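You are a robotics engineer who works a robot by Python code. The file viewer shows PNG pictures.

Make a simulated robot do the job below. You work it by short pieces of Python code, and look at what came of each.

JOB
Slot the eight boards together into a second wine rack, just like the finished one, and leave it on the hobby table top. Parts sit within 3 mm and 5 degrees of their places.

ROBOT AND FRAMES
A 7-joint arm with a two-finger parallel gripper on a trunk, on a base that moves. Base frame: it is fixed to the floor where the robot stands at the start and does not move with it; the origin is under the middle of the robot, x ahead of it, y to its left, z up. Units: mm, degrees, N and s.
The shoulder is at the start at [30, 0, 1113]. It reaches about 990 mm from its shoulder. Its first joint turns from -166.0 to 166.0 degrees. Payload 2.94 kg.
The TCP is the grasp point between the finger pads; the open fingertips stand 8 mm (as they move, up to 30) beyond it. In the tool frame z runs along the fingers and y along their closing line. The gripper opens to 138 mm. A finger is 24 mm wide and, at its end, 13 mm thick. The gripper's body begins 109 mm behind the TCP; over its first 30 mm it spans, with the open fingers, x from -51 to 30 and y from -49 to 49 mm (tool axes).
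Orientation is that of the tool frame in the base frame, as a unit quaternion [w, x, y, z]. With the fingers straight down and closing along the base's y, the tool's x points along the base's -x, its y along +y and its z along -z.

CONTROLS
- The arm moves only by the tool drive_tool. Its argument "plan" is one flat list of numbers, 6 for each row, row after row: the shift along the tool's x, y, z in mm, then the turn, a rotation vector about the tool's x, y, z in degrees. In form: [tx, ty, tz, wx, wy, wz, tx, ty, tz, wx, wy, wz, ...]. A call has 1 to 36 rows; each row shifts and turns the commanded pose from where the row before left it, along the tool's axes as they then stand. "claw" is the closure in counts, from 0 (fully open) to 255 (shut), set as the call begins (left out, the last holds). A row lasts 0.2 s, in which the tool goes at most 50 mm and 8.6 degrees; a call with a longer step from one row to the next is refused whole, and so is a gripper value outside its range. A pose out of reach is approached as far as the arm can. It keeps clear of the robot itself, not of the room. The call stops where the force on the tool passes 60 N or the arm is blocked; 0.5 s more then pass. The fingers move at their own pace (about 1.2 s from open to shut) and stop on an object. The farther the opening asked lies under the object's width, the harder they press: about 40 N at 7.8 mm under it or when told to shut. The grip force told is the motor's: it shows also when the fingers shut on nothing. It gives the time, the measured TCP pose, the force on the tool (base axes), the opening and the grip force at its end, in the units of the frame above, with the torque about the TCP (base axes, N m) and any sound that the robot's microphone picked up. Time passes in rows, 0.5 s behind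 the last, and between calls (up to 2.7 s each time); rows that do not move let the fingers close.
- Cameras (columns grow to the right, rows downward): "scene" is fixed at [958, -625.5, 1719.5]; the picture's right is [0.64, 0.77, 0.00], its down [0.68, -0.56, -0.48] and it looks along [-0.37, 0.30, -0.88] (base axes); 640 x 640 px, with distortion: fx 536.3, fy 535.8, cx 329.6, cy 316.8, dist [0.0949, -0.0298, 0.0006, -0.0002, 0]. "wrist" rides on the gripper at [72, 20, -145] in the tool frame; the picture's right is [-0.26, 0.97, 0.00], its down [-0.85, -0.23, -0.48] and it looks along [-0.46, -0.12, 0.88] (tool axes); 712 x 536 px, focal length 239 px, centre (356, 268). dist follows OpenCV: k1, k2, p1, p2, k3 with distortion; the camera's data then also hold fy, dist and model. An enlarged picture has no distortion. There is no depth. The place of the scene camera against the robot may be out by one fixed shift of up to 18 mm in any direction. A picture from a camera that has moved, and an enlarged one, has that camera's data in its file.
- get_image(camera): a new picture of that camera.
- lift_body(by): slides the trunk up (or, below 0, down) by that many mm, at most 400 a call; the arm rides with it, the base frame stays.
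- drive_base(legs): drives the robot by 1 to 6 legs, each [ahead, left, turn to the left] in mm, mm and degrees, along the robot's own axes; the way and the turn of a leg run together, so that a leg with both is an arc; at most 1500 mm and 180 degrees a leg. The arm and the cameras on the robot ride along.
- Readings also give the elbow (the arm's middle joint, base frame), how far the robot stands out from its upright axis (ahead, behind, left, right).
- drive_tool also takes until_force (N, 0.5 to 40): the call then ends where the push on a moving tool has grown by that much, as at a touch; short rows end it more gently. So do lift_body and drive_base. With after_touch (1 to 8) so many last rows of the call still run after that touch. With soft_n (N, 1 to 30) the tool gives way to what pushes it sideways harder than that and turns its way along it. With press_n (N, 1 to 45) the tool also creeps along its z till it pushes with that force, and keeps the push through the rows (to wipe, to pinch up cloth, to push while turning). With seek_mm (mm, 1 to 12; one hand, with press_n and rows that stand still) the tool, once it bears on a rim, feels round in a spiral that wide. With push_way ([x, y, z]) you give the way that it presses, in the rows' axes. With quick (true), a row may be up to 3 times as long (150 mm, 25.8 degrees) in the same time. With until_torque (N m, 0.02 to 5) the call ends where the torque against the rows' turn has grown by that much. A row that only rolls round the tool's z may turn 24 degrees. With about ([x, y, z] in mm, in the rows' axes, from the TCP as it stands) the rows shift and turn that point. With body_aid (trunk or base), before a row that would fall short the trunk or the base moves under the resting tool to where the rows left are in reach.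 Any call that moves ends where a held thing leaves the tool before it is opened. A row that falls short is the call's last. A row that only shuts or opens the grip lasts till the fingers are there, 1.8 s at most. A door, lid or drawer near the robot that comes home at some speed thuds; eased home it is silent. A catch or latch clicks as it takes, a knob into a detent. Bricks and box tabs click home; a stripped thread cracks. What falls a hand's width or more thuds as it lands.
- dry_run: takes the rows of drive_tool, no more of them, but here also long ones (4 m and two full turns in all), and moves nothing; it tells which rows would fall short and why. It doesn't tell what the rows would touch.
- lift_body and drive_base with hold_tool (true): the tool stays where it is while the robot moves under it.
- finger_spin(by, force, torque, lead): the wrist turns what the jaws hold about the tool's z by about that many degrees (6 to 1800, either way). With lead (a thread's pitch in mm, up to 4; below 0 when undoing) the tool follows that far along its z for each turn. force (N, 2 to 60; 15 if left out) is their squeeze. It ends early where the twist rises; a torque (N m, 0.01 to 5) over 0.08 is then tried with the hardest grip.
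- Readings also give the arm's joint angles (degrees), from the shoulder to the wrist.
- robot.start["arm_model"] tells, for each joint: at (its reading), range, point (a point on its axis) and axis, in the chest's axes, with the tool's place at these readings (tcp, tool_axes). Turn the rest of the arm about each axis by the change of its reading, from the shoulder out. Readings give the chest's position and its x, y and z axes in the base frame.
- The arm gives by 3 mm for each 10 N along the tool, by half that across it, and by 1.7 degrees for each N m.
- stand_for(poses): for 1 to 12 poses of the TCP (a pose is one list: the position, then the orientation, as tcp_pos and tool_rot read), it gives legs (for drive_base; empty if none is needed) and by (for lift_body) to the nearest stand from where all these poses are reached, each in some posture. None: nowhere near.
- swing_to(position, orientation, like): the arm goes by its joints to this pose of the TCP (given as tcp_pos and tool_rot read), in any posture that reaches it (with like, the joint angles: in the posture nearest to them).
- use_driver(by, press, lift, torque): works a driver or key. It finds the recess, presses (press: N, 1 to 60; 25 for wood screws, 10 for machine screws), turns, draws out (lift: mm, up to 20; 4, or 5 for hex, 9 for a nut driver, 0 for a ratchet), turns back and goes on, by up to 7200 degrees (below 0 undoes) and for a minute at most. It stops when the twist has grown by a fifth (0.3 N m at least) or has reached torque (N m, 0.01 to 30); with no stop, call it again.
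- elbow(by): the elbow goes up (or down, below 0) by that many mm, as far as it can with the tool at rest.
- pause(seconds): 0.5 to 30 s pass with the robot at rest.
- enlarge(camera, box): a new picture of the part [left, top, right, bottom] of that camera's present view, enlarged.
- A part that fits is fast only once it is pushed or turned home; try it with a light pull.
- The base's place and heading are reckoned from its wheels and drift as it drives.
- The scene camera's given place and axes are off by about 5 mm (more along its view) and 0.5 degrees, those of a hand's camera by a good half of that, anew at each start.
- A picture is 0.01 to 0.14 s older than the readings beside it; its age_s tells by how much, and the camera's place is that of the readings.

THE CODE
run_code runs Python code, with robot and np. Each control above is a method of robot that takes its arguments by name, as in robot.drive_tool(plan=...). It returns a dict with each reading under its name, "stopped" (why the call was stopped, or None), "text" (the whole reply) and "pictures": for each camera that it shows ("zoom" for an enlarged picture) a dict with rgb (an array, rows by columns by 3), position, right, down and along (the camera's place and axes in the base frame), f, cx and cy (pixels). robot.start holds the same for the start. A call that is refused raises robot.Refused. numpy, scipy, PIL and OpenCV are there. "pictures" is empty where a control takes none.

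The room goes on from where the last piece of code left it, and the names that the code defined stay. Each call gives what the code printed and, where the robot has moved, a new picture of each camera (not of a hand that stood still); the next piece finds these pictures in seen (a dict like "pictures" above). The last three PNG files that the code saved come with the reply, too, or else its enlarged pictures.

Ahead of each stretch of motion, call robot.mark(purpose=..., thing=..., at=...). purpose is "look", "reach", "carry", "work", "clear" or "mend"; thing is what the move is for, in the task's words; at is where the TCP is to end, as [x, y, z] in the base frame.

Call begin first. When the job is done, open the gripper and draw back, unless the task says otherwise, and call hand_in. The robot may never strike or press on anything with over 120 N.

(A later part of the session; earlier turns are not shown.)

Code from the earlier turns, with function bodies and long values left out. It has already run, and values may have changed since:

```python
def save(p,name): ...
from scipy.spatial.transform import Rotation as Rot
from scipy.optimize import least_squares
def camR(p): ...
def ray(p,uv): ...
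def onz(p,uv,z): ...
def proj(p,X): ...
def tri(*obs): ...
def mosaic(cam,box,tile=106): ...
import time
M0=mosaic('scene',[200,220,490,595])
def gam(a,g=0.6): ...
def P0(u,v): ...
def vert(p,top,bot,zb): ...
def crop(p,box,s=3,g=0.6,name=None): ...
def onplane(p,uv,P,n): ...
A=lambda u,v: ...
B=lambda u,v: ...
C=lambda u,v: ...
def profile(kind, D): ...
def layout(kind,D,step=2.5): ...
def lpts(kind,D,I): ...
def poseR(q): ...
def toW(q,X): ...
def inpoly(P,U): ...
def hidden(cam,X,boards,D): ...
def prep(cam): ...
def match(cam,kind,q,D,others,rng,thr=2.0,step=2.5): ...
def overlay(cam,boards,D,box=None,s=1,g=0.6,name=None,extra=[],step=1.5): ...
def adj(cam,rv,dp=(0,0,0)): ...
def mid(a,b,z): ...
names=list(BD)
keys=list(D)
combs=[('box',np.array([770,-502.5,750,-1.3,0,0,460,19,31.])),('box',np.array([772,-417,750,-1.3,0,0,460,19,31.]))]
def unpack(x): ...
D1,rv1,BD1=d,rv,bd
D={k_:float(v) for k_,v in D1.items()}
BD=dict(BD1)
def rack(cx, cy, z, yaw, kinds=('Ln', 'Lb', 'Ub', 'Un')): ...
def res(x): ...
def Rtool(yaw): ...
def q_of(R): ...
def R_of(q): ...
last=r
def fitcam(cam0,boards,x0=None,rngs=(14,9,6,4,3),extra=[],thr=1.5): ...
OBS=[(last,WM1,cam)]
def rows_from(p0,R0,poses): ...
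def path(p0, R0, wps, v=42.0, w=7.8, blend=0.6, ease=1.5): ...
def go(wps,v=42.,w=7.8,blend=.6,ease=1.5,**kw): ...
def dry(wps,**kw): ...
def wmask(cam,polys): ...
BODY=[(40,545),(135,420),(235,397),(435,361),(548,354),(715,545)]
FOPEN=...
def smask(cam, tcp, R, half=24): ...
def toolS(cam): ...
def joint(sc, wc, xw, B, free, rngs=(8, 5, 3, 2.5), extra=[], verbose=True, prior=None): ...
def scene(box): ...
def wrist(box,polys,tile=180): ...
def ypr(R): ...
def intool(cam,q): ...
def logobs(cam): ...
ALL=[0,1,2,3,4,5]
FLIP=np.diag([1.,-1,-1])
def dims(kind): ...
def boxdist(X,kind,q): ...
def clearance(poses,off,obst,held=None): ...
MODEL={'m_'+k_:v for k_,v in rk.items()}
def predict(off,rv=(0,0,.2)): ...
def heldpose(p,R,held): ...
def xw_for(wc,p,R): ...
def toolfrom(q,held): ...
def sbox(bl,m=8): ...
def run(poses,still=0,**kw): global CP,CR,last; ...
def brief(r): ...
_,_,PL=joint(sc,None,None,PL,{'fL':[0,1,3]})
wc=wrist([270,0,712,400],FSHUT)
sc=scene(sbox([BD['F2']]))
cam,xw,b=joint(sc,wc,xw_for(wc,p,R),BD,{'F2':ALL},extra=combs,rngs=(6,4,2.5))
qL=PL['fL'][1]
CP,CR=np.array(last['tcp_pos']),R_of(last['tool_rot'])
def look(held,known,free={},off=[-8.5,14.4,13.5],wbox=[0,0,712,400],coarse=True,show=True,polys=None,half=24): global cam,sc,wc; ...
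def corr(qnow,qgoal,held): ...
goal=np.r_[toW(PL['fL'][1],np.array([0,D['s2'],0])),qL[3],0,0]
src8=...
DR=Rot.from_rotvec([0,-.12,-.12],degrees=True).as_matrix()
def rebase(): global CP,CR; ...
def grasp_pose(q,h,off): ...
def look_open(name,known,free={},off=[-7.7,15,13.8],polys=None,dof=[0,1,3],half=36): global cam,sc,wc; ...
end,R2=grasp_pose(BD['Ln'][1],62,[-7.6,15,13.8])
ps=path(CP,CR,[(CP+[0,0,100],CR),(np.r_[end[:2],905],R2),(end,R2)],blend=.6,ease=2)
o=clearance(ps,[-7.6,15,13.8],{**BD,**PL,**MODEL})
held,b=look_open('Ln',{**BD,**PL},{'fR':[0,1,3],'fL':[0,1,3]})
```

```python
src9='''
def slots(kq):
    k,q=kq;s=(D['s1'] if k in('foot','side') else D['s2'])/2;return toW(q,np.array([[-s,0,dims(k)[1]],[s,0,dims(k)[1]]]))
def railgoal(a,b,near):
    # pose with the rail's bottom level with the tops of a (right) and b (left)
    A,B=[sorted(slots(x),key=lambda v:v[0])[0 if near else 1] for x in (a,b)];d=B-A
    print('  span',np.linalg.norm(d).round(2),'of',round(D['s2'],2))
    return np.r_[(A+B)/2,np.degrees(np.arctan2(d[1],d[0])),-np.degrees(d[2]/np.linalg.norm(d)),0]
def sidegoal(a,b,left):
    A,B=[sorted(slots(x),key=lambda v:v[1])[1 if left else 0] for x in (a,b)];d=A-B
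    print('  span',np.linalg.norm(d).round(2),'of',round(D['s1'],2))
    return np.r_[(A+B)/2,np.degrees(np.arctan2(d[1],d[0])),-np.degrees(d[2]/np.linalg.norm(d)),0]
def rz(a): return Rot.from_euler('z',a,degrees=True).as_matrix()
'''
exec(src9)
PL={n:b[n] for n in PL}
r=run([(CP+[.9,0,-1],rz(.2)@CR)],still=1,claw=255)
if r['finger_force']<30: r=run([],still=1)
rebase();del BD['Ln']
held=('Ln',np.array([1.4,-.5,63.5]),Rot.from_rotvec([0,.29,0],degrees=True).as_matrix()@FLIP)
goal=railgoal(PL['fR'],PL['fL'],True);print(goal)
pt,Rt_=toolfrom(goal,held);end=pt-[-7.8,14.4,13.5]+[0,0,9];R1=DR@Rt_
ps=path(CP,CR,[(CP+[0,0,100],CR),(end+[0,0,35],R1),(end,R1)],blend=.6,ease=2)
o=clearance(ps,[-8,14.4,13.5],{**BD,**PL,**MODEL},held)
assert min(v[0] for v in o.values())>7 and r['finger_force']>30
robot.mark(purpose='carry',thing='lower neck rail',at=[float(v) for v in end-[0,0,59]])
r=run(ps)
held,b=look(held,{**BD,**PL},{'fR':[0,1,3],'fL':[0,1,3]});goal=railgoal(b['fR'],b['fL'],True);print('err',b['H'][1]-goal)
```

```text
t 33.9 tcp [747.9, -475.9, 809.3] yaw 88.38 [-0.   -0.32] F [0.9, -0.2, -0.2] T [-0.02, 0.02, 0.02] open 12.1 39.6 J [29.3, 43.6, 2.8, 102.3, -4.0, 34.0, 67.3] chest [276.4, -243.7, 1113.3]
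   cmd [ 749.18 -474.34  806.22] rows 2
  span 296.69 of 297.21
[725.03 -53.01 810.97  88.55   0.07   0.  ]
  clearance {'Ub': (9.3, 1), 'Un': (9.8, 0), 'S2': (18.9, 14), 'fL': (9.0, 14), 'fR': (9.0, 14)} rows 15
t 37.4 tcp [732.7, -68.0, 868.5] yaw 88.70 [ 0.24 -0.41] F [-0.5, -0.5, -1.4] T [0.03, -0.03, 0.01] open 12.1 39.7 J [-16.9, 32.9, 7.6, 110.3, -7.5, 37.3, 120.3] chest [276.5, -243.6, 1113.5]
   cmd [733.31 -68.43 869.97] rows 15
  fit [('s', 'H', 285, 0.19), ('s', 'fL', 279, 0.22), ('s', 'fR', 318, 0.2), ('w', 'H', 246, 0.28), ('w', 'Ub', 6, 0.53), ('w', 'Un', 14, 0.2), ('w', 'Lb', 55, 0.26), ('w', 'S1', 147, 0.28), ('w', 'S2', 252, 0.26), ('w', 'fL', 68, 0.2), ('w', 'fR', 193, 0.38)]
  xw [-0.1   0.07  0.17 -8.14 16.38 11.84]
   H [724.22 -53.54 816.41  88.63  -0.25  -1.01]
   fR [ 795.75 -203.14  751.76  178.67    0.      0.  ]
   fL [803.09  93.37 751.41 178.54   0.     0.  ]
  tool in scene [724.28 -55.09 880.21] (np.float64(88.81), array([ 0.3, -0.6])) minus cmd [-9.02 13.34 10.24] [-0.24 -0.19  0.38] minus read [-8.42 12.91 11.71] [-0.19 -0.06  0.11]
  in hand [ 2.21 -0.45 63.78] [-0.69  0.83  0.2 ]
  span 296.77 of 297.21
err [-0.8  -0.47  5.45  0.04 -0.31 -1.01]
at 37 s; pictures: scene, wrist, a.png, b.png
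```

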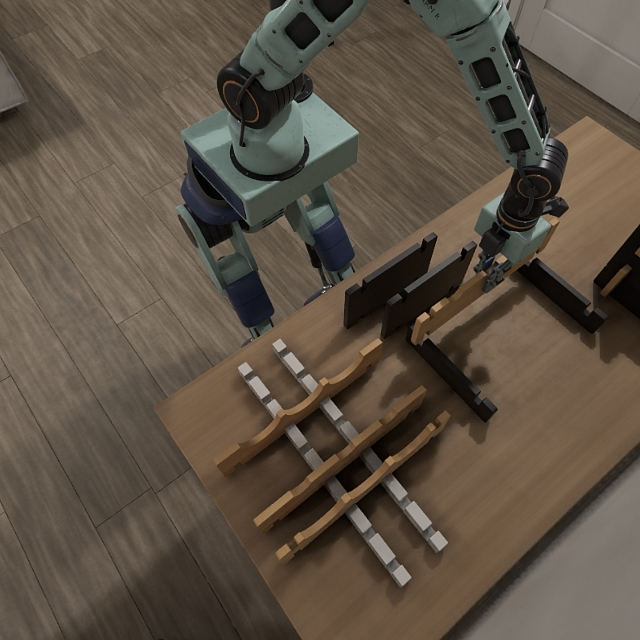

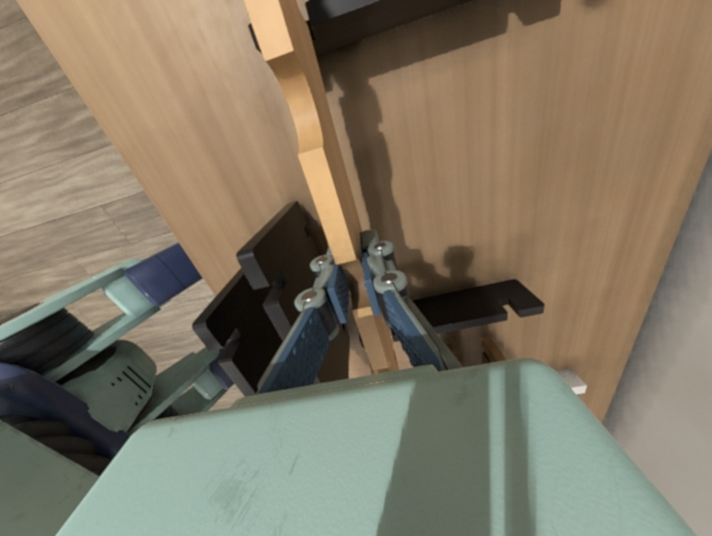

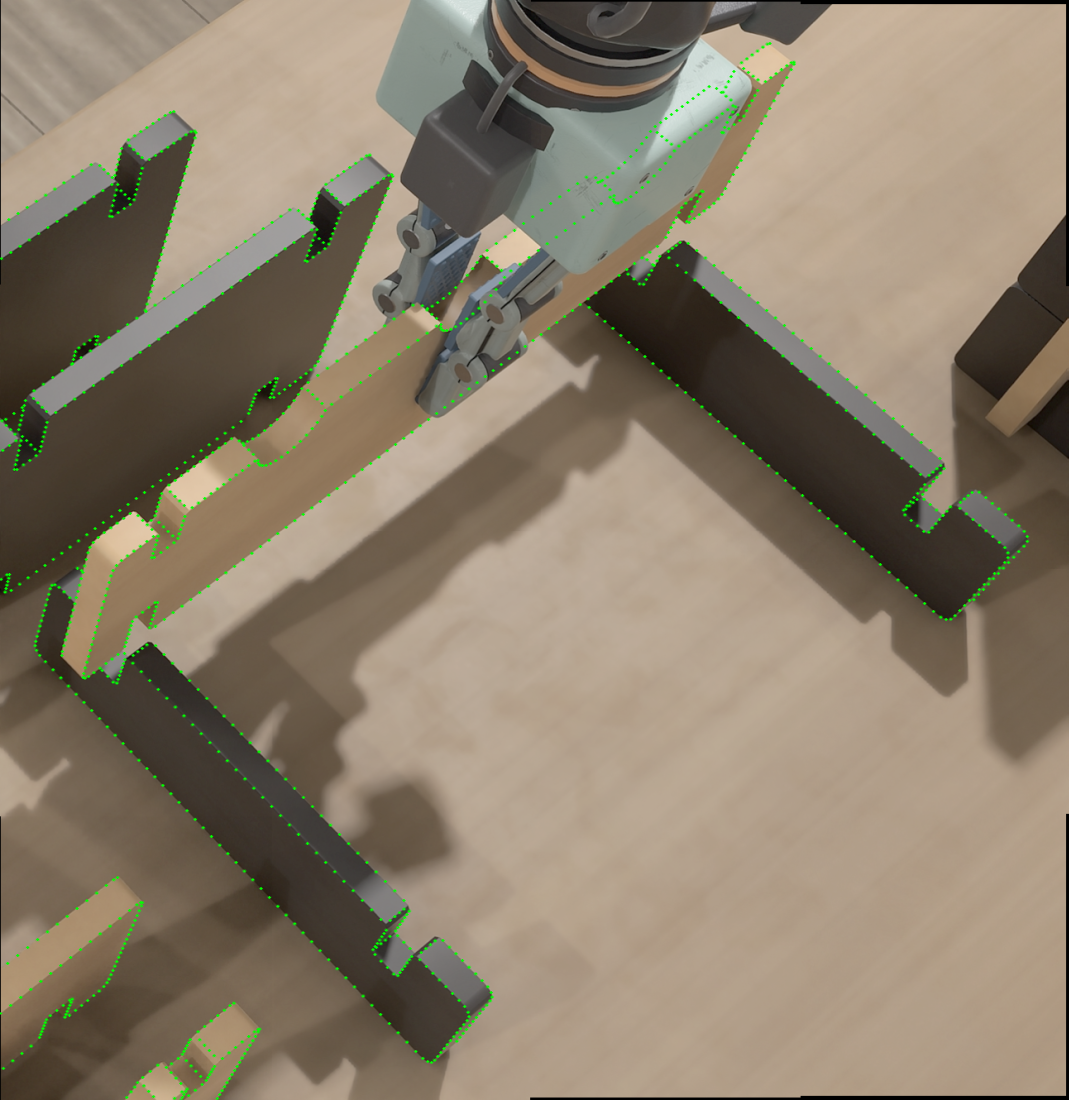

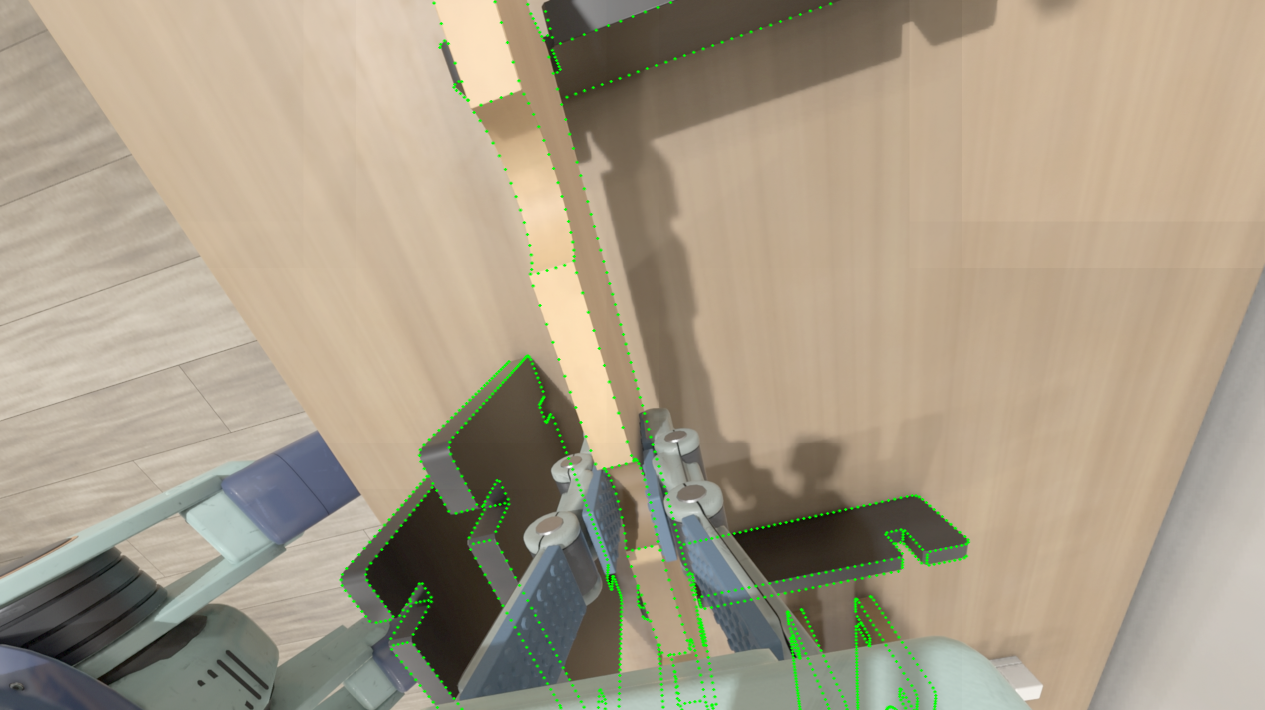

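```python
xw=xw_for(wc,*toolS(cam))
cam2,xw2,b2=joint(sc,wc,xw,b,{'H':ALL,'fR':[0,1,2,3],'fL':[0,1,2,3],'S1':[0,1,2,3],'S2':[0,1,2,3]},rngs=(4,3,2.5,2),extra=combs)
g2=railgoal(b2['fR'],b2['fL'],True);print('err',b2['H'][1]-g2);print(toolS(cam2)[0]-last['tcp_pos'])
uv=proj(sc,slots(b['fR'])[1])[0];overlay(sc,list(b2.values()),D,box=[uv[0]-110,uv[1]-170,uv[0]+130,uv[1]+90],s=4,name='a.png',step=2)
uv=proj(sc,slots(b['fL'])[1])[0];overlay(sc,list(b2.values()),D,box=[uv[0]-80,uv[1]-230,uv[0]+170,uv[1]+70],s=3.5,name='b.png',step=2)
```

```text
fit [('s', 'H', 284, 0.15), ('s', 'S1', 162, 0.15), ('s', 'S2', 274, 0.17), ('s', 'fL', 277, 0.2), ('s', 'fR', 314, 0.18), ('w', 'H', 248, 0.2), ('w', 'Ub', 6, 0.51), ('w', 'Un', 11, 0.23), ('w', 'Lb', 53, 0.16), ('w', 'S1', 147, 0.11), ('w', 'S2', 252, 0.14), ('w', 'fL', 68, 0.15), ('w', 'fR', 192, 0.17)]
  xw [ 0.18  0.18  0.21 -7.78 15.26 12.6 ]
   H [724.32 -54.05 817.11  88.67  -0.2   -0.96]
   fR [ 795.69 -202.78  750.86  178.67    0.      0.  ]
   fL [802.98  94.18 750.33 178.55   0.     0.  ]
   S1 [ 593.81 -173.14  750.51   88.18    0.      0.  ]
   S2 [ 656.86 -130.13  750.63   88.66    0.      0.  ]
  span 297.2 of 297.21
err [-0.62 -1.56  7.14  0.08 -0.3  -0.96]
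[-8.28 12.49 12.13]
at 37 s; pictures: a.png, b.png
```

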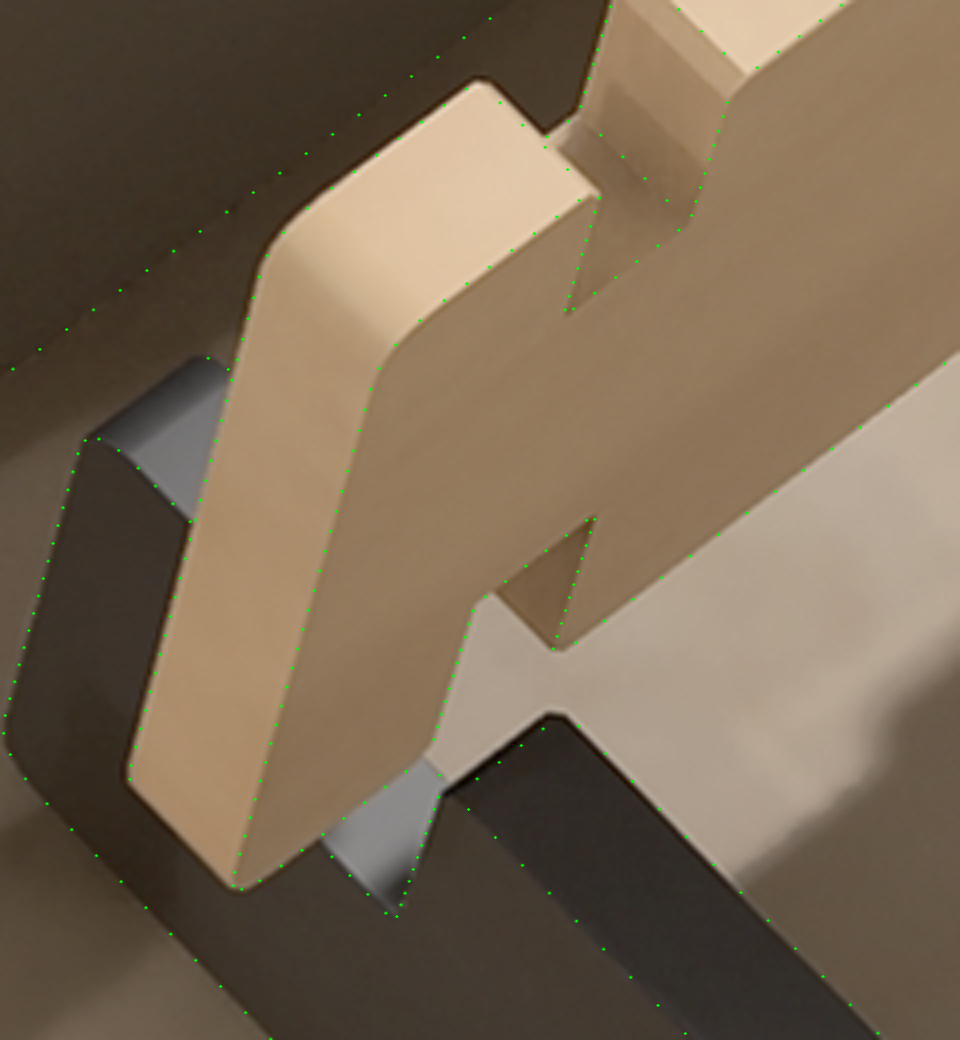

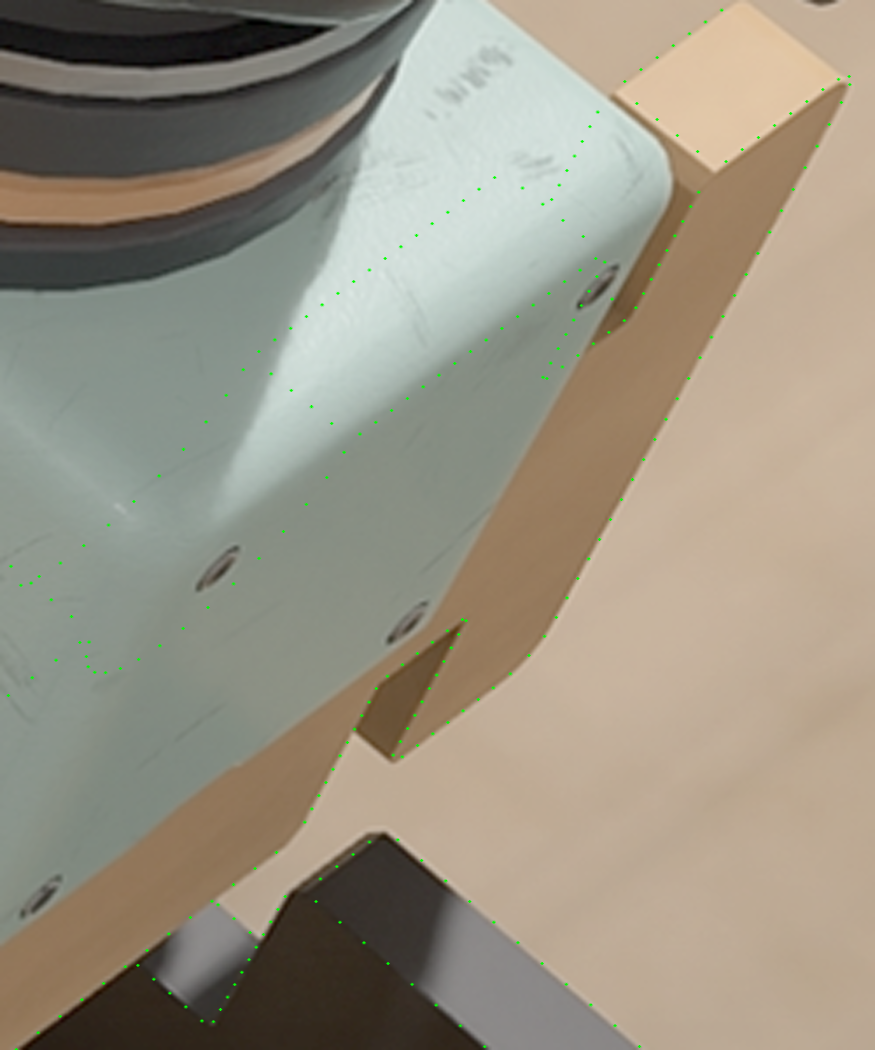

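```python
M0a=adj(M0,rv1)
init={n:BD1[n] for n in BD1};init.update(fR=('foot',np.r_[b2['fR'][1][:2],750,b2['fR'][1][3],0,0]),fL=('foot',np.r_[b2['fL'][1][:2],750,b2['fL'][1][3],0,0]),H=b2['H'])
now=['Ub','Un','Lb','S1','S2','fR','fL','H']
views=[(M0a,'s',names),(sc,'s',now),(OBS[0][2],'w',names),(OBS[1][2],'w',names),(cam2,'w',now)]
def BA(views,init,dofs,rngs=(5,3,2.5,2)):
    fl=[(n,i) for n in dofs for i in dofs[n]];nw=sum(v[1]=='w' for v in views);nk=len(keys)
    x=np.r_[[D[k_] for k_ in keys],np.zeros(7),np.zeros(6*nw),[init[n][1][i] for n,i in fl]];x0=x.copy()
    def un(x):
        d=dict(zip(keys,x[:nk]));g=x[nk:nk+7];i=nk+7;cs=[]
        for c,t,_ in views:
            if t=='s': c=adj(c,[g[0],g[1],0]);c['f']=c['f']*(1+g[6]/1000)
            else:
                c=adj(c,x[i:i+3],x[i+3:i+6]);i+=6;f=c['f'];c['f']=f*(1+g[2]/1000);c['cx']+=g[3]*f/1000;c['cy']+=g[4]*f/1000
            cs.append(c)
        bb={n:(k,q.copy()) for n,(k,q) in init.items()}
        for (n,j),v in zip(fl,x[i:]): bb[n][1][j]=v
        for n in ('F1','F2','Ub','Ln','Un','Lb'): bb[n][1][2]=759+g[5]
        return d,g,cs,bb
    for rng in rngs:
        d,g,cs,bb=un(x);ms=[]
        for ci,(c,v) in enumerate(zip(cs,views)):
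            for n in v[2]:
                I,uv,nn,w=match(c,*bb[n],d,[bb[m] for m in v[2] if m!=n]+combs,rng*(1 if v[1]=='s' else 2),1.5,2.5)
                if 'mask' in c and len(I):
                    ok=~c['mask'][uv[:,1].astype(int),uv[:,0].astype(int)];I,uv,nn,w=I[ok],uv[ok],nn[ok],w[ok]
                if len(I): ms.append((ci,n,I,uv,nn,w*(1 if v[1]=='s' else .7)))
        def f(x,split=False):
            d,g,cs,bb=un(x);r=[((proj(cs[ci],toW(bb[n][1],lpts(bb[n][0],d,I)[0]))-uv)*nn).sum(1)*w for ci,n,I,uv,nn,w in ms]
            return r if split else np.concatenate(r+[(x-x0)*.05])
        s=least_squares(f,x,loss='cauchy',f_scale=.5,max_nfev=12);x=s.x
    rr=f(x,True);print([round(float(np.median(abs(np.concatenate([r for m,r in zip(ms,rr) if m[0]==ci])))),3) for ci in range(len(views))])
    return un(x)
t0=time.time()
dofs={n:[0,1,3,5] for n in names[:6]};dofs.update(S1=[0,1,3],S2=[0,1,3],fR=[0,1,3],fL=[0,1,3],H=ALL)
d,g,cs,bb=BA(views,init,dofs,(5,3,2))
print(time.time()-t0,{k_:round(float(v),2) for k_,v in d.items()},g.round(3))
for n in bb: print(n,bb[n][1])
Dold=D;D={k_:float(v) for k_,v in d.items()}
g3=railgoal(bb['fR'],bb['fL'],True);print('err',bb['H'][1]-g3)
```

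```text
[0.178, 0.19, 0.223, 0.239, 0.176]
14.856994152069092 {'t': 11.72, 'w': 12.63, 'c': 1.32, 'r': 4.75, 'Lf': 218.12, 'Hf': 59.33, 's1': 149.02, 'df': 24.91, 'Hs': 138.47, 'dst': 25.21, 'dsb': 19.16, 'Lr': 353.19, 'Hr': 89.36, 'Hu': 89.34, 's2': 297.8, 'drt': 20.11, 'drb': 24.68, 'dub': 24.84, 'p': 91.32, 'wb': 79.52, 'db': 37.89, 'wn': 33.6, 'dn': 14.93} [ 0.03 -0.02 -0.92 -1.22  0.06 -1.07 -0.1 ]
F1 [ 567.43 -454.81  757.93   88.75    0.     -0.07]
F2 [ 624.94 -456.08  757.93   88.73    0.     -0.03]
Ub [ 682.58 -457.34  757.93   88.75    0.     -0.05]
Ln [ 740.16 -458.63  757.93   88.74    0.     -0.04]
Un [ 797.73 -459.88  757.93   88.73    0.     -0.07]
Lb [ 855.26 -461.18  757.93   88.74    0.     -0.11]
S1 [ 593.66 -172.17  750.     88.17    0.      0.  ]
S2 [ 656.79 -129.1   750.     88.67    0.      0.  ]
fR [ 795.82 -201.87  750.    178.68    0.      0.  ]
fL [803.16  95.15 750.   178.56   0.     0.  ]
H [724.41 -53.22 816.71  88.71  -0.04  -1.07]
  span 297.27 of 297.8
err [-0.59 -1.65  7.38  0.12 -0.04 -1.07]
at 37 s; pictures: none, as the robot has not moved
```

```python
rv1=rv1+np.array([g[0],g[1],0]);GW=g.copy()
def wrist(box,polys,tile=180):
    m=mosaic('wrist',box,tile);m['sig']=1.2;wmask(m,[BODY]+polys);f=m['f'];m['f']=f*(1+GW[2]/1000);m['cx']+=GW[3]*f/1000;m['cy']+=GW[4]*f/1000;return m
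BD={n:bb[n] for n in BD};PL={n:bb[n] for n in PL}
hp,hR=intool(cs[4],bb['H'][1]);held=('Ln',hp,hR);goal=g3
p1,R1=corr(bb['H'][1],goal,held)
r=run([(p1+[0,0,5],R1),(p1+[0,0,2.5],R1)])
FR={'fR':[0,1,3],'fL':[0,1,3]}
held,b=look(held,{**BD,**PL},FR,off=[-8.3,13.5,12],coarse=False,show=False);goal=railgoal(b['fR'],b['fL'],True);print('err',b['H'][1]-goal)
```

```text
t 38.0 tcp [733.2, -66.7, 863.6] yaw 88.79 [-0.98 -0.48] F [-0.5, -0.5, -3.0] T [0.01, 0.03, 0.0] open 12.1 39.8 J [-16.7, 34.3, 7.8, 108.7, -7.2, 38.6, 119.9] chest [276.6, -243.6, 1113.5]
   cmd [735.07 -66.76 865.09] rows 2
  fit [('s', 'H', 284, 0.11), ('s', 'fL', 267, 0.28), ('s', 'fR', 322, 0.23), ('w', 'H', 247, 0.15), ('w', 'Ub', 6, 0.1), ('w', 'Un', 7, 0.46), ('w', 'Lb', 34, 0.13), ('w', 'S1', 140, 0.12), ('w', 'S2', 247, 0.12), ('w', 'fL', 65, 0.14), ('w', 'fR', 199, 0.21)]
  xw [ 0.17  0.17  0.12 -8.64 17.57 10.62]
   H [724.97 -51.5  812.22  88.74   0.14   0.09]
   fR [ 795.79 -201.88  750.    178.68    0.      0.  ]
   fL [803.15  95.13 750.   178.56   0.     0.  ]
  tool in scene [726.07 -52.5  875.22] (np.float64(88.87), array([-1.  , -0.47])) minus cmd [-9.01 14.26 10.14] [-0.09  0.05  0.56] minus read [-7.13 14.2  11.62] [0.01 0.03 0.08]
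  in hand [ 1.51 -0.02 63.  ] [-0.91  0.35  0.12]
  span 297.27 of 297.8
err [-0.01  0.08  2.89  0.16  0.14  0.09]
at 38 s; pictures: scene, wrist, a.png
```

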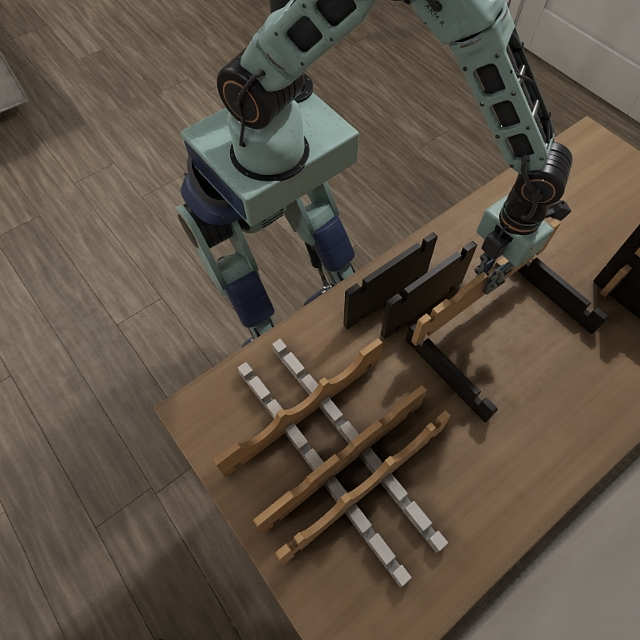

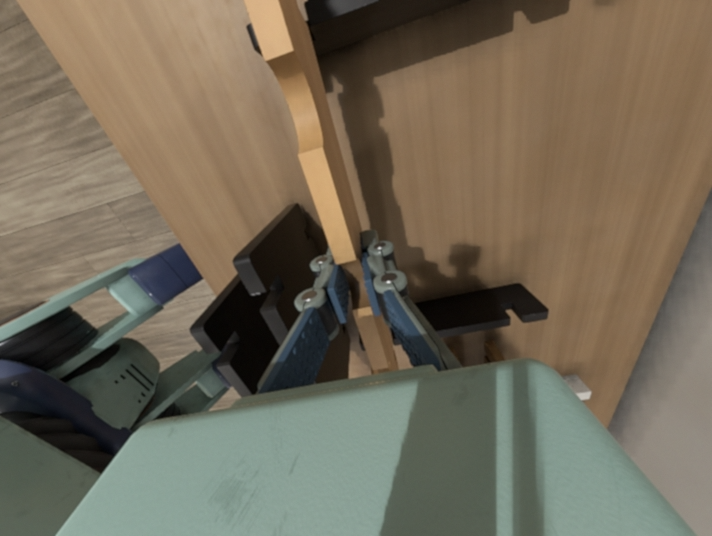

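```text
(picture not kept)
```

```python
def down(dist,step=5,lat=(0,0),R=None,**kw):
    n=int(np.ceil(dist/step));return run([(CP+[lat[0],lat[1],-dist*(i+1)/n],CR if R is None else R) for i in range(n)],**kw)
robot.mark(purpose='work',thing='lower neck rail',at=[733,-67,811])
r=down(55,until_force=10)
held,b=look(held,{**BD,**PL},{'fR':ALL,'fL':ALL},off=[-7.5,14,11.8]);print('err',b['H'][1]-goal)
```

```text
t 40.5 tcp [734.1, -65.0, 811.0] yaw 88.87 [-0.81 -0.32] F [-0.4, -1.1, 4.0] T [0.01, -0.02, 0.07] open 12.1 39.9 J [-18.0, 40.7, 6.2, 108.6, -7.8, 32.0, 120.3] chest [276.1, -243.9, 1113.6]
   cmd [735.07 -66.76 810.09] rows 11
  fit [('s', 'H', 264, 0.1), ('s', 'fL', 250, 0.21), ('s', 'fR', 311, 0.2), ('w', 'H', 220, 0.16), ('w', 'S1', 40, 0.13), ('w', 'S2', 229, 0.2), ('w', 'fL', 38, 0.08), ('w', 'fR', 147, 0.25)]
  xw [ 0.08  0.21  0.16 -8.52 15.67 10.83]
   H [725.03 -51.08 759.83  88.75  -0.05   0.02]
   fR [ 796.06 -202.01  750.01  178.69    0.05    0.17]
   fL [802.8   95.34 750.21 178.33   0.04   0.07]
  tool in scene [725.97 -52.23 822.78] (np.float64(88.89), array([-0.86, -0.4 ])) minus cmd [-9.1  14.53 12.69] [-0.02 -0.1   0.58] minus read [-8.13 12.77 11.78] [-0.08  0.05  0.02]
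  in hand [ 1.58 -0.03 62.94] [-0.84  0.46  0.14]
err [  0.05   0.5  -49.5    0.17  -0.05   0.02]
at 41 s; pictures: scene, wrist, a.png, b.png
```

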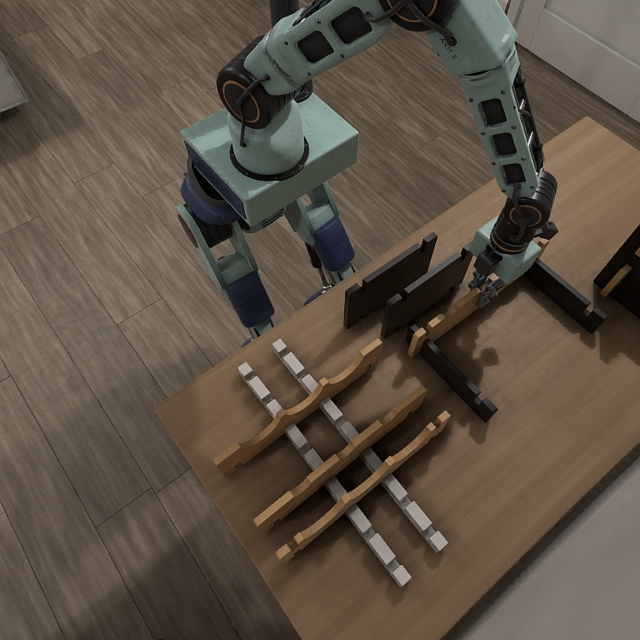

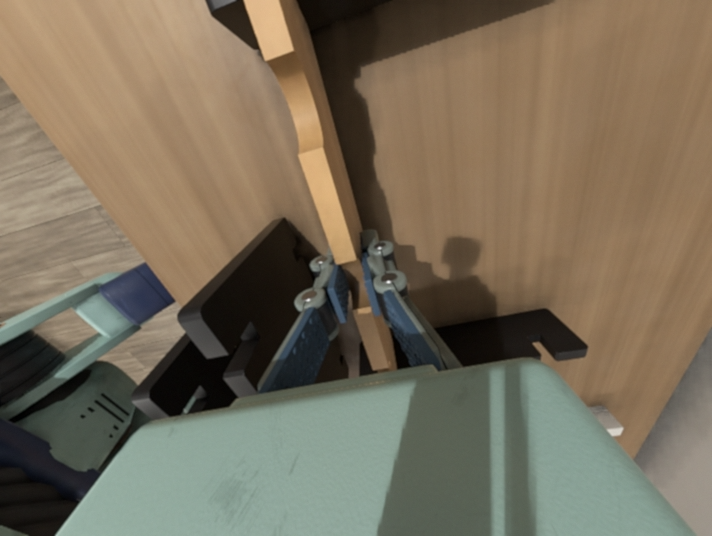

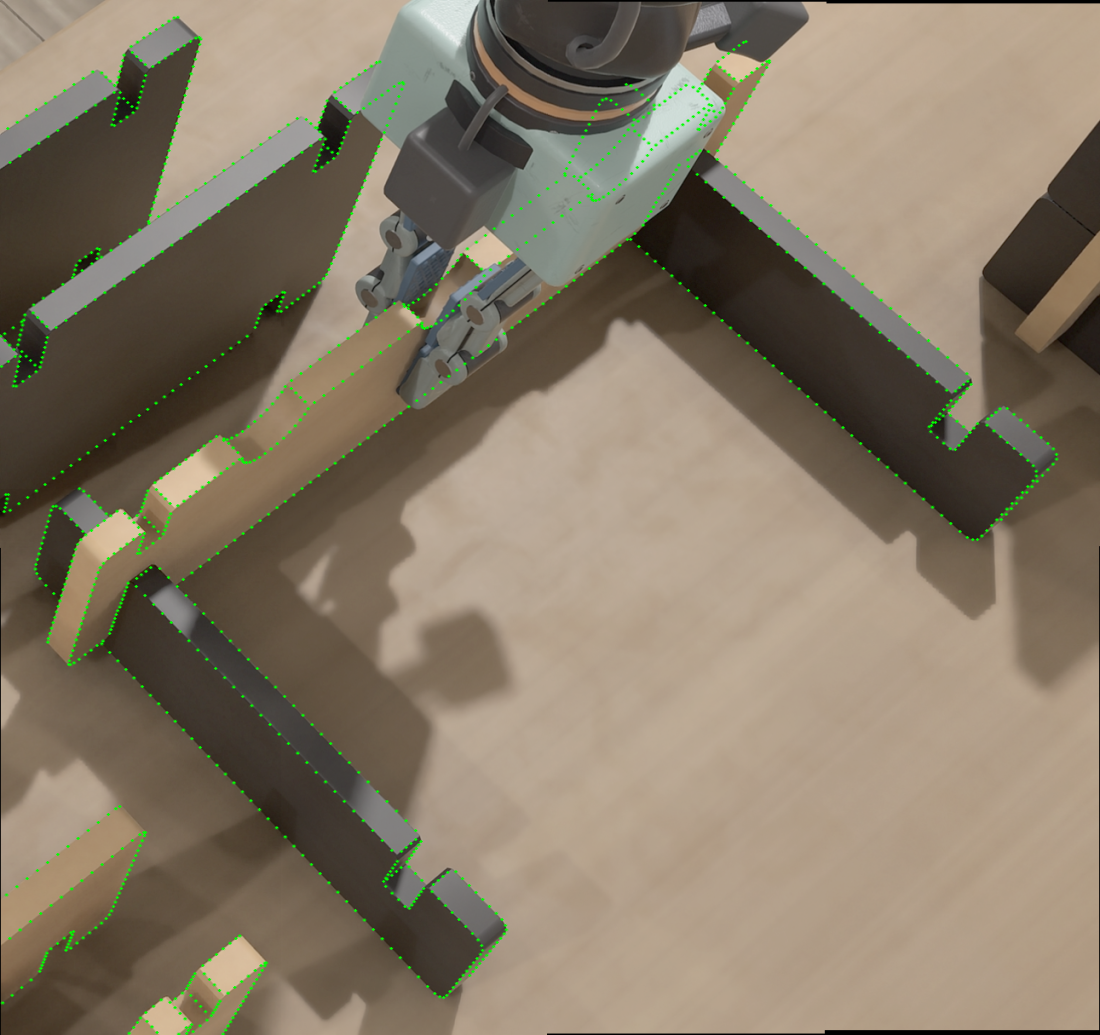

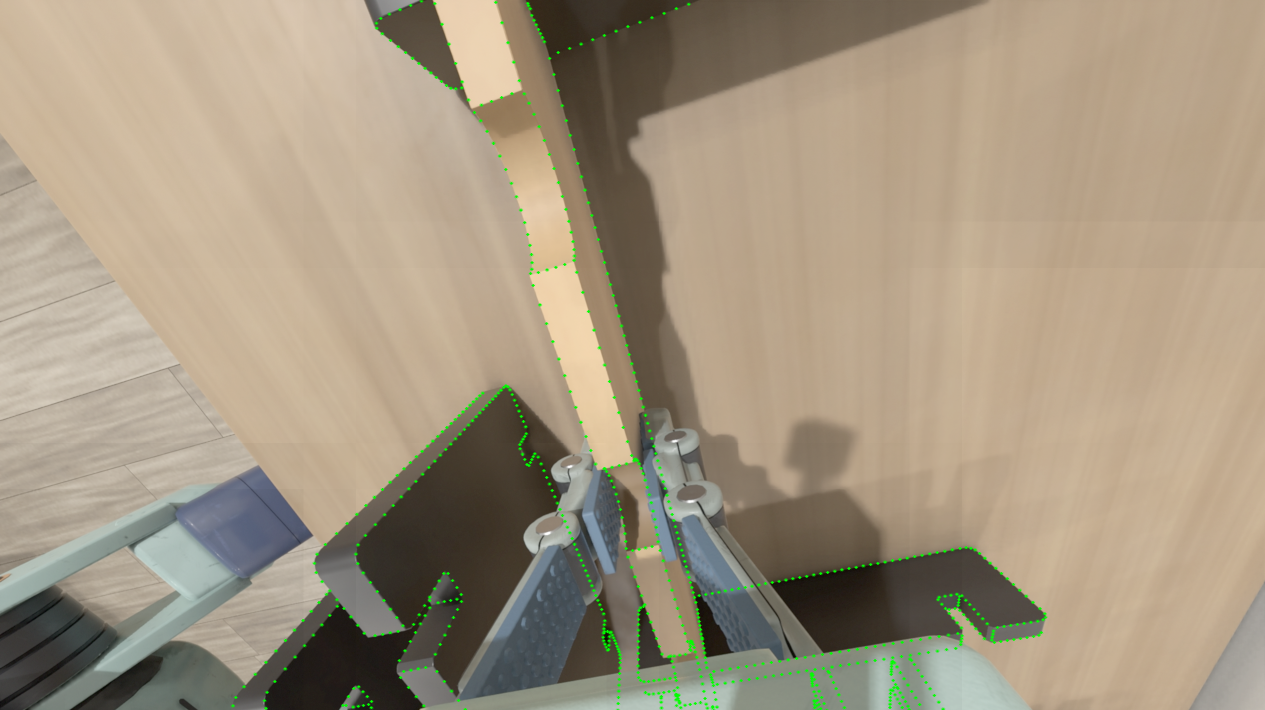

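```python
z0=CP.copy()
r=run([(z0+[0,0,-2.5],CR),(z0+[0,0,-5],CR)])
held,b=look(held,{**BD,'fR':b['fR'],'fL':b['fL']},FR,off=[-7.5,14,11.8],coarse=False,show=False);print('err',b['H'][1]-goal)
```

```text
t 41.1 tcp [734.1, -64.9, 810.9] yaw 88.87 [-0.82 -0.48] F [-3.5, -2.1, 15.4] T [0.29, 0.1, 0.08] open 12.1 39.7 J [-18.1, 40.9, 6.1, 108.4, -7.7, 32.1, 120.3] chest [274.3, -243.6, 1114.7]
   cmd [735.07 -66.76 805.09] rows 2
  fit [('s', 'H', 267, 0.14), ('s', 'fR', 314, 0.21), ('s', 'fL', 250, 0.21), ('w', 'H', 221, 0.16), ('w', 'S1', 37, 0.12), ('w', 'S2', 228, 0.19), ('w', 'fR', 145, 0.23), ('w', 'fL', 37, 0.07)]
  xw [ 0.09  0.21  0.17 -8.58 15.62 10.86]
   H [725.07 -51.06 759.78  88.75  -0.05  -0.01]
   fR [ 796.09 -202.01  750.01  178.69    0.05    0.17]
   fL [802.81  95.33 750.21 178.33   0.04   0.07]
  tool in scene [725.99 -52.21 822.72] (np.float64(88.89), array([-0.83, -0.41])) minus cmd [-9.09 14.55 17.63] [-0.03 -0.13  0.58] minus read [-8.11 12.69 11.82] [0.07 0.01 0.02]
  in hand [ 1.6  -0.04 62.94] [-0.83  0.48  0.13]
err [  0.09   0.52 -49.56   0.17  -0.05  -0.01]
at 41 s; pictures: scene, wrist, a.png
```

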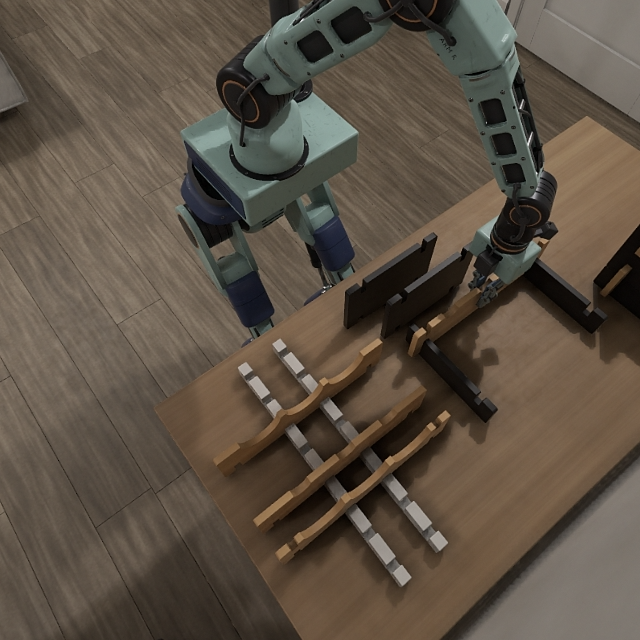

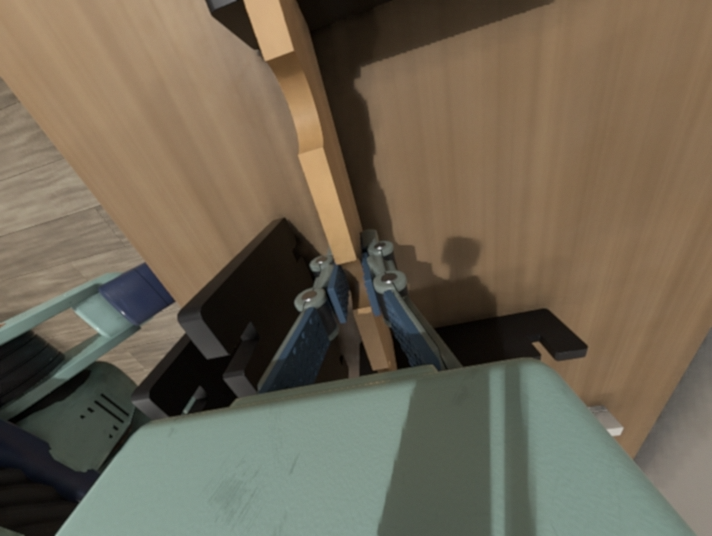

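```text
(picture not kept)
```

```python
PL={'fR':('foot',np.r_[b['fR'][1][:2],750,b['fR'][1][3],0,0]),'fL':('foot',np.r_[b['fL'][1][:2],750,b['fL'][1][3],0,0]),'ln':b['H']}
robot.mark(purpose='clear',thing='lower neck rail',at=[735,-66,905])
r=run([(CP+[0,0,6],CR)])
r=run([],still=1,claw=190);rebase()
end,R2=grasp_pose(BD['Lb'][1],49,[-9,14.8,12.4])
ps=path(CP,CR,[(CP+[0,0,98],CR),(np.r_[end[:2],900],R2),(end,R2)],blend=.6,ease=2)
o=clearance(ps,[-8.3,14,12.2],{**BD,**PL,**MODEL})
assert min(v[0] for v in o.values())>7
robot.mark(purpose='reach',thing='lower wide-scallop rail',at=[float(v) for v in end])
r=run(ps)
held,b=look_open('Lb',{**BD,**PL},{**FR,'ln':[0,1,3,5]},off=[-9,14.8,12.4])
```

```text
t 41.5 tcp [734.1, -65.0, 811.0] yaw 88.87 [-0.82 -0.48] F [0.0, 0.9, 1.2] T [-0.07, -0.06, -0.04] open 12.1 40.0 J [-18.1, 40.6, 6.1, 108.7, -7.7, 31.9, 120.3] chest [275.8, -244.9, 1113.3]
   cmd [735.07 -66.76 811.09] rows 1
t 42.3 tcp [734.0, -66.0, 810.8] yaw 88.87 [-0.82 -0.48] F [0.1, 0.5, -0.7] T [-0.02, 0.01, 0.0] open 35.2 0.0 J [-18.1, 40.7, 6.0, 108.9, -7.7, 31.7, 120.3] chest [275.8, -245.0, 1113.5]
    ['mean force: [-0.06, 0.45, 1.01]']
   cmd [735.07 -66.76 811.09] rows 1
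  clearance {'S2': (19.2, 0), 'ln': (12.4, 0), 'Un': (10.9, 16), 'Lb': (11.7, 15)} rows 18
t 46.4 tcp [861.8, -477.4, 793.0] yaw 88.22 [0.08 0.24] F [-0.2, -0.2, 1.2] T [0.0, 0.05, 0.0] open 35.2 0.0 J [25.2, 57.7, 4.5, 75.1, -4.9, 47.4, 72.0] chest [275.8, -245.0, 1113.1]
   cmd [ 864.76 -475.99  794.53] rows 18
  fit [('s', 'Lb', 346, 0.22), ('s', 'fR', 311, 0.25), ('s', 'fL', 309, 0.27), ('s', 'ln', 562, 0.1), ('w', 'Ub', 315, 0.25), ('w', 'Un', 213, 0.12), ('w', 'Lb', 335, 0.32)]
  xw [ 0.14  0.18  0.12 -8.31 19.49 11.61]
   Lb [ 855.27 -461.16  757.93   88.74    0.     -0.11]
   fR [ 796.05 -201.87  750.    178.7     0.      0.  ]
   fL [802.76  95.47 750.   178.39   0.     0.  ]
   ln [725.12 -51.11 759.78  88.73  -0.05  -0.03]
  tool in scene [ 853.24 -460.76  805.68] (np.float64(88.39), array([0.13, 0.22])) minus cmd [-11.52  15.23  11.15] [ 0.22 -0.01 -0.24] minus read [-8.56 16.64 12.68] [-0.02 -0.05  0.17]
  in hand [-0.52  1.94 47.75] [ 0.01 -0.22 -0.35]
at 46 s; pictures: scene, wrist, a.png
```

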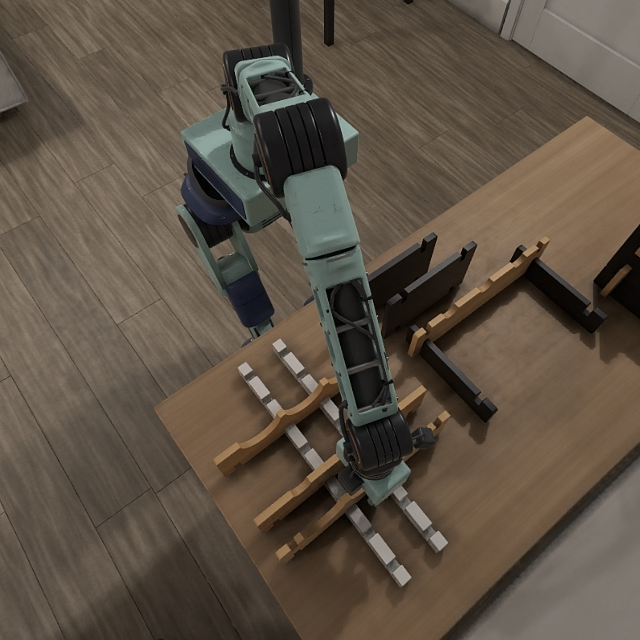

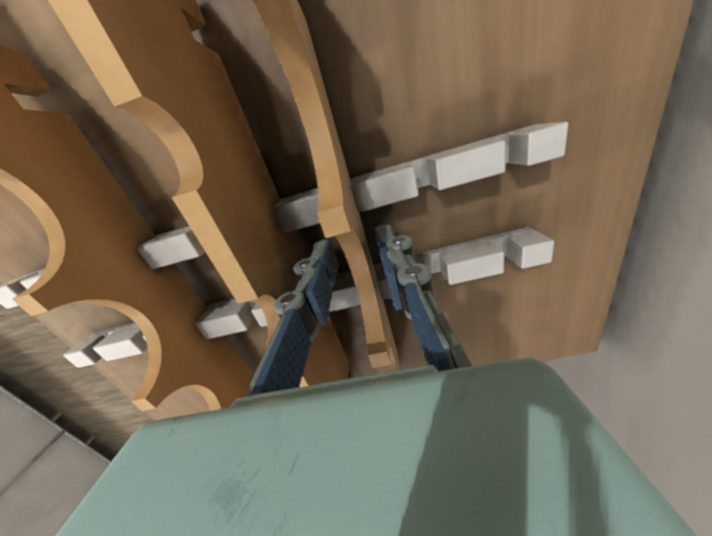

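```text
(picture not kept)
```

```python
PL={n:b[n] for n in PL}
r=run([(CP+[2.4,0,0],rz(.4)@CR)],still=1,claw=255)
if r['finger_force']<30: r=run([],still=1)
rebase();del BD['Lb']
held=('Lb',np.array([-.5,-.4,47.7]),Rot.from_rotvec([-.4,-.2,0.1],degrees=True).as_matrix()@FLIP)
held,b=look(held,{**BD,**PL},off=[-8.6,16,12.6],coarse=False,show=False)
goal=railgoal(PL['fR'],PL['fL'],False);print(goal)
pt,Rt_=toolfrom(goal,held);end=pt-[-8.5,13.5,11.8]+[0,0,10];R1=DR@Rt_
ps=path(CP,CR,[(CP+[0,0,105],CR),(end+[0,0,35],R1),(end,R1)],blend=.6,ease=2)
o=clearance(ps,[-8.5,14.4,12],{**BD,**PL,**MODEL},held)
assert min(v[0] for v in o.values())>7 and r['finger_force']>30
robot.mark(purpose='carry',thing='lower wide-scallop rail',at=[float(v) for v in end-[0,0,59.5]])
r=run(ps)
held,b=look(held,{**BD,**PL},FR,off=[-8.5,13.5,11.8]);goal=railgoal(b['fR'],b['fL'],False);print('err',b['H'][1]-goal)
```

```text
t 46.9 tcp [864.2, -476.7, 793.1] yaw 88.87 [0.16 0.16] F [-0.1, -0.3, 0.3] T [-0.04, 0.04, -0.04] open 12.1 21.6 J [25.1, 58.1, 4.6, 74.4, -5.0, 47.7, 71.6] chest [275.9, -245.0, 1113.1]
   cmd [ 867.16 -475.99  794.53] rows 2
t 47.2 tcp [864.2, -476.7, 793.0] yaw 88.87 [0.16 0.16] F [0.5, -0.9, 0.0] T [0.01, 0.0, -0.03] open 12.1 39.1 J [25.1, 58.1, 4.6, 74.4, -5.0, 47.7, 71.7] chest [275.8, -245.0, 1113.1]
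    ['mean force: [-0.38, -0.27, 0.0]']
   cmd [ 867.16 -475.99  794.53] rows 1
  fit [('s', 'H', 346, 0.24), ('w', 'H', 269, 0.28), ('w', 'Ub', 326, 0.26), ('w', 'Un', 229, 0.13)]
  xw [ 0.09  0.15  0.11 -8.08 20.23 11.79]
   H [ 855.35 -461.07  758.07   88.91    0.05   -0.17]
  tool in scene [ 855.82 -460.38  805.48] (np.float64(88.92), array([0.16, 0.2 ])) minus cmd [-8.38 16.32 12.48] [0.04 0.   0.05] minus read [-8.38 16.32 12.48] [0.04 0.   0.05]
  in hand [-0.86 -0.59 47.4 ] [-0.01 -0.25  0.01]
  span 297.02 of 297.8
[873.89 -55.09 809.33  88.71  -0.     0.  ]
  clearance {'Un': (10.1, 0), 'fR': (10.2, 15), 'fL': (10.2, 15)} rows 16
t 50.8 tcp [886.4, -67.7, 853.4] yaw 88.87 [0.16 0.16] F [-0.1, 0.6, -2.4] T [0.0, -0.01, 0.02] open 12.1 40.0 J [-13.9, 52.1, 5.4, 75.1, -5.2, 52.9, 111.4] chest [275.9, -244.9, 1113.5]
   cmd [883.   -67.95 854.94] rows 16
  fit [('s', 'H', 316, 0.33), ('s', 'fR', 260, 0.22), ('s', 'fL', 91, 0.18), ('w', 'H', 268, 0.24), ('w', 'Un', 11, 0.12), ('w', 'S1', 71, 0.17), ('w', 'S2', 167, 0.12), ('w', 'fR', 60, 0.13), ('w', 'fL', 187, 0.23), ('w', 'ln', 413, 0.13)]
  xw [ 0.14  0.07  0.02 -8.79 15.54 11.39]
   H [875.26 -55.36 817.46  88.8    0.05  -0.22]
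   fR [ 796.09 -201.92  750.    178.69    0.      0.  ]
   fL [802.69  95.54 750.   178.37   0.     0.  ]
  tool in scene [875.75 -54.7  864.97] (np.float64(88.85), array([0.09, 0.22])) minus cmd [-7.25 13.25 10.03] [-0.04  0.03  0.25] minus read [-10.65  13.    11.57] [ 0.06  0.07 -0.02]
  in hand [-0.85 -0.54 47.51] [-0.14 -0.27  0.04]
  span 297.11 of 297.8
err [ 1.38 -0.26  8.13  0.07  0.05 -0.22]
at 51 s; pictures: scene, wrist, a.png, b.png
```

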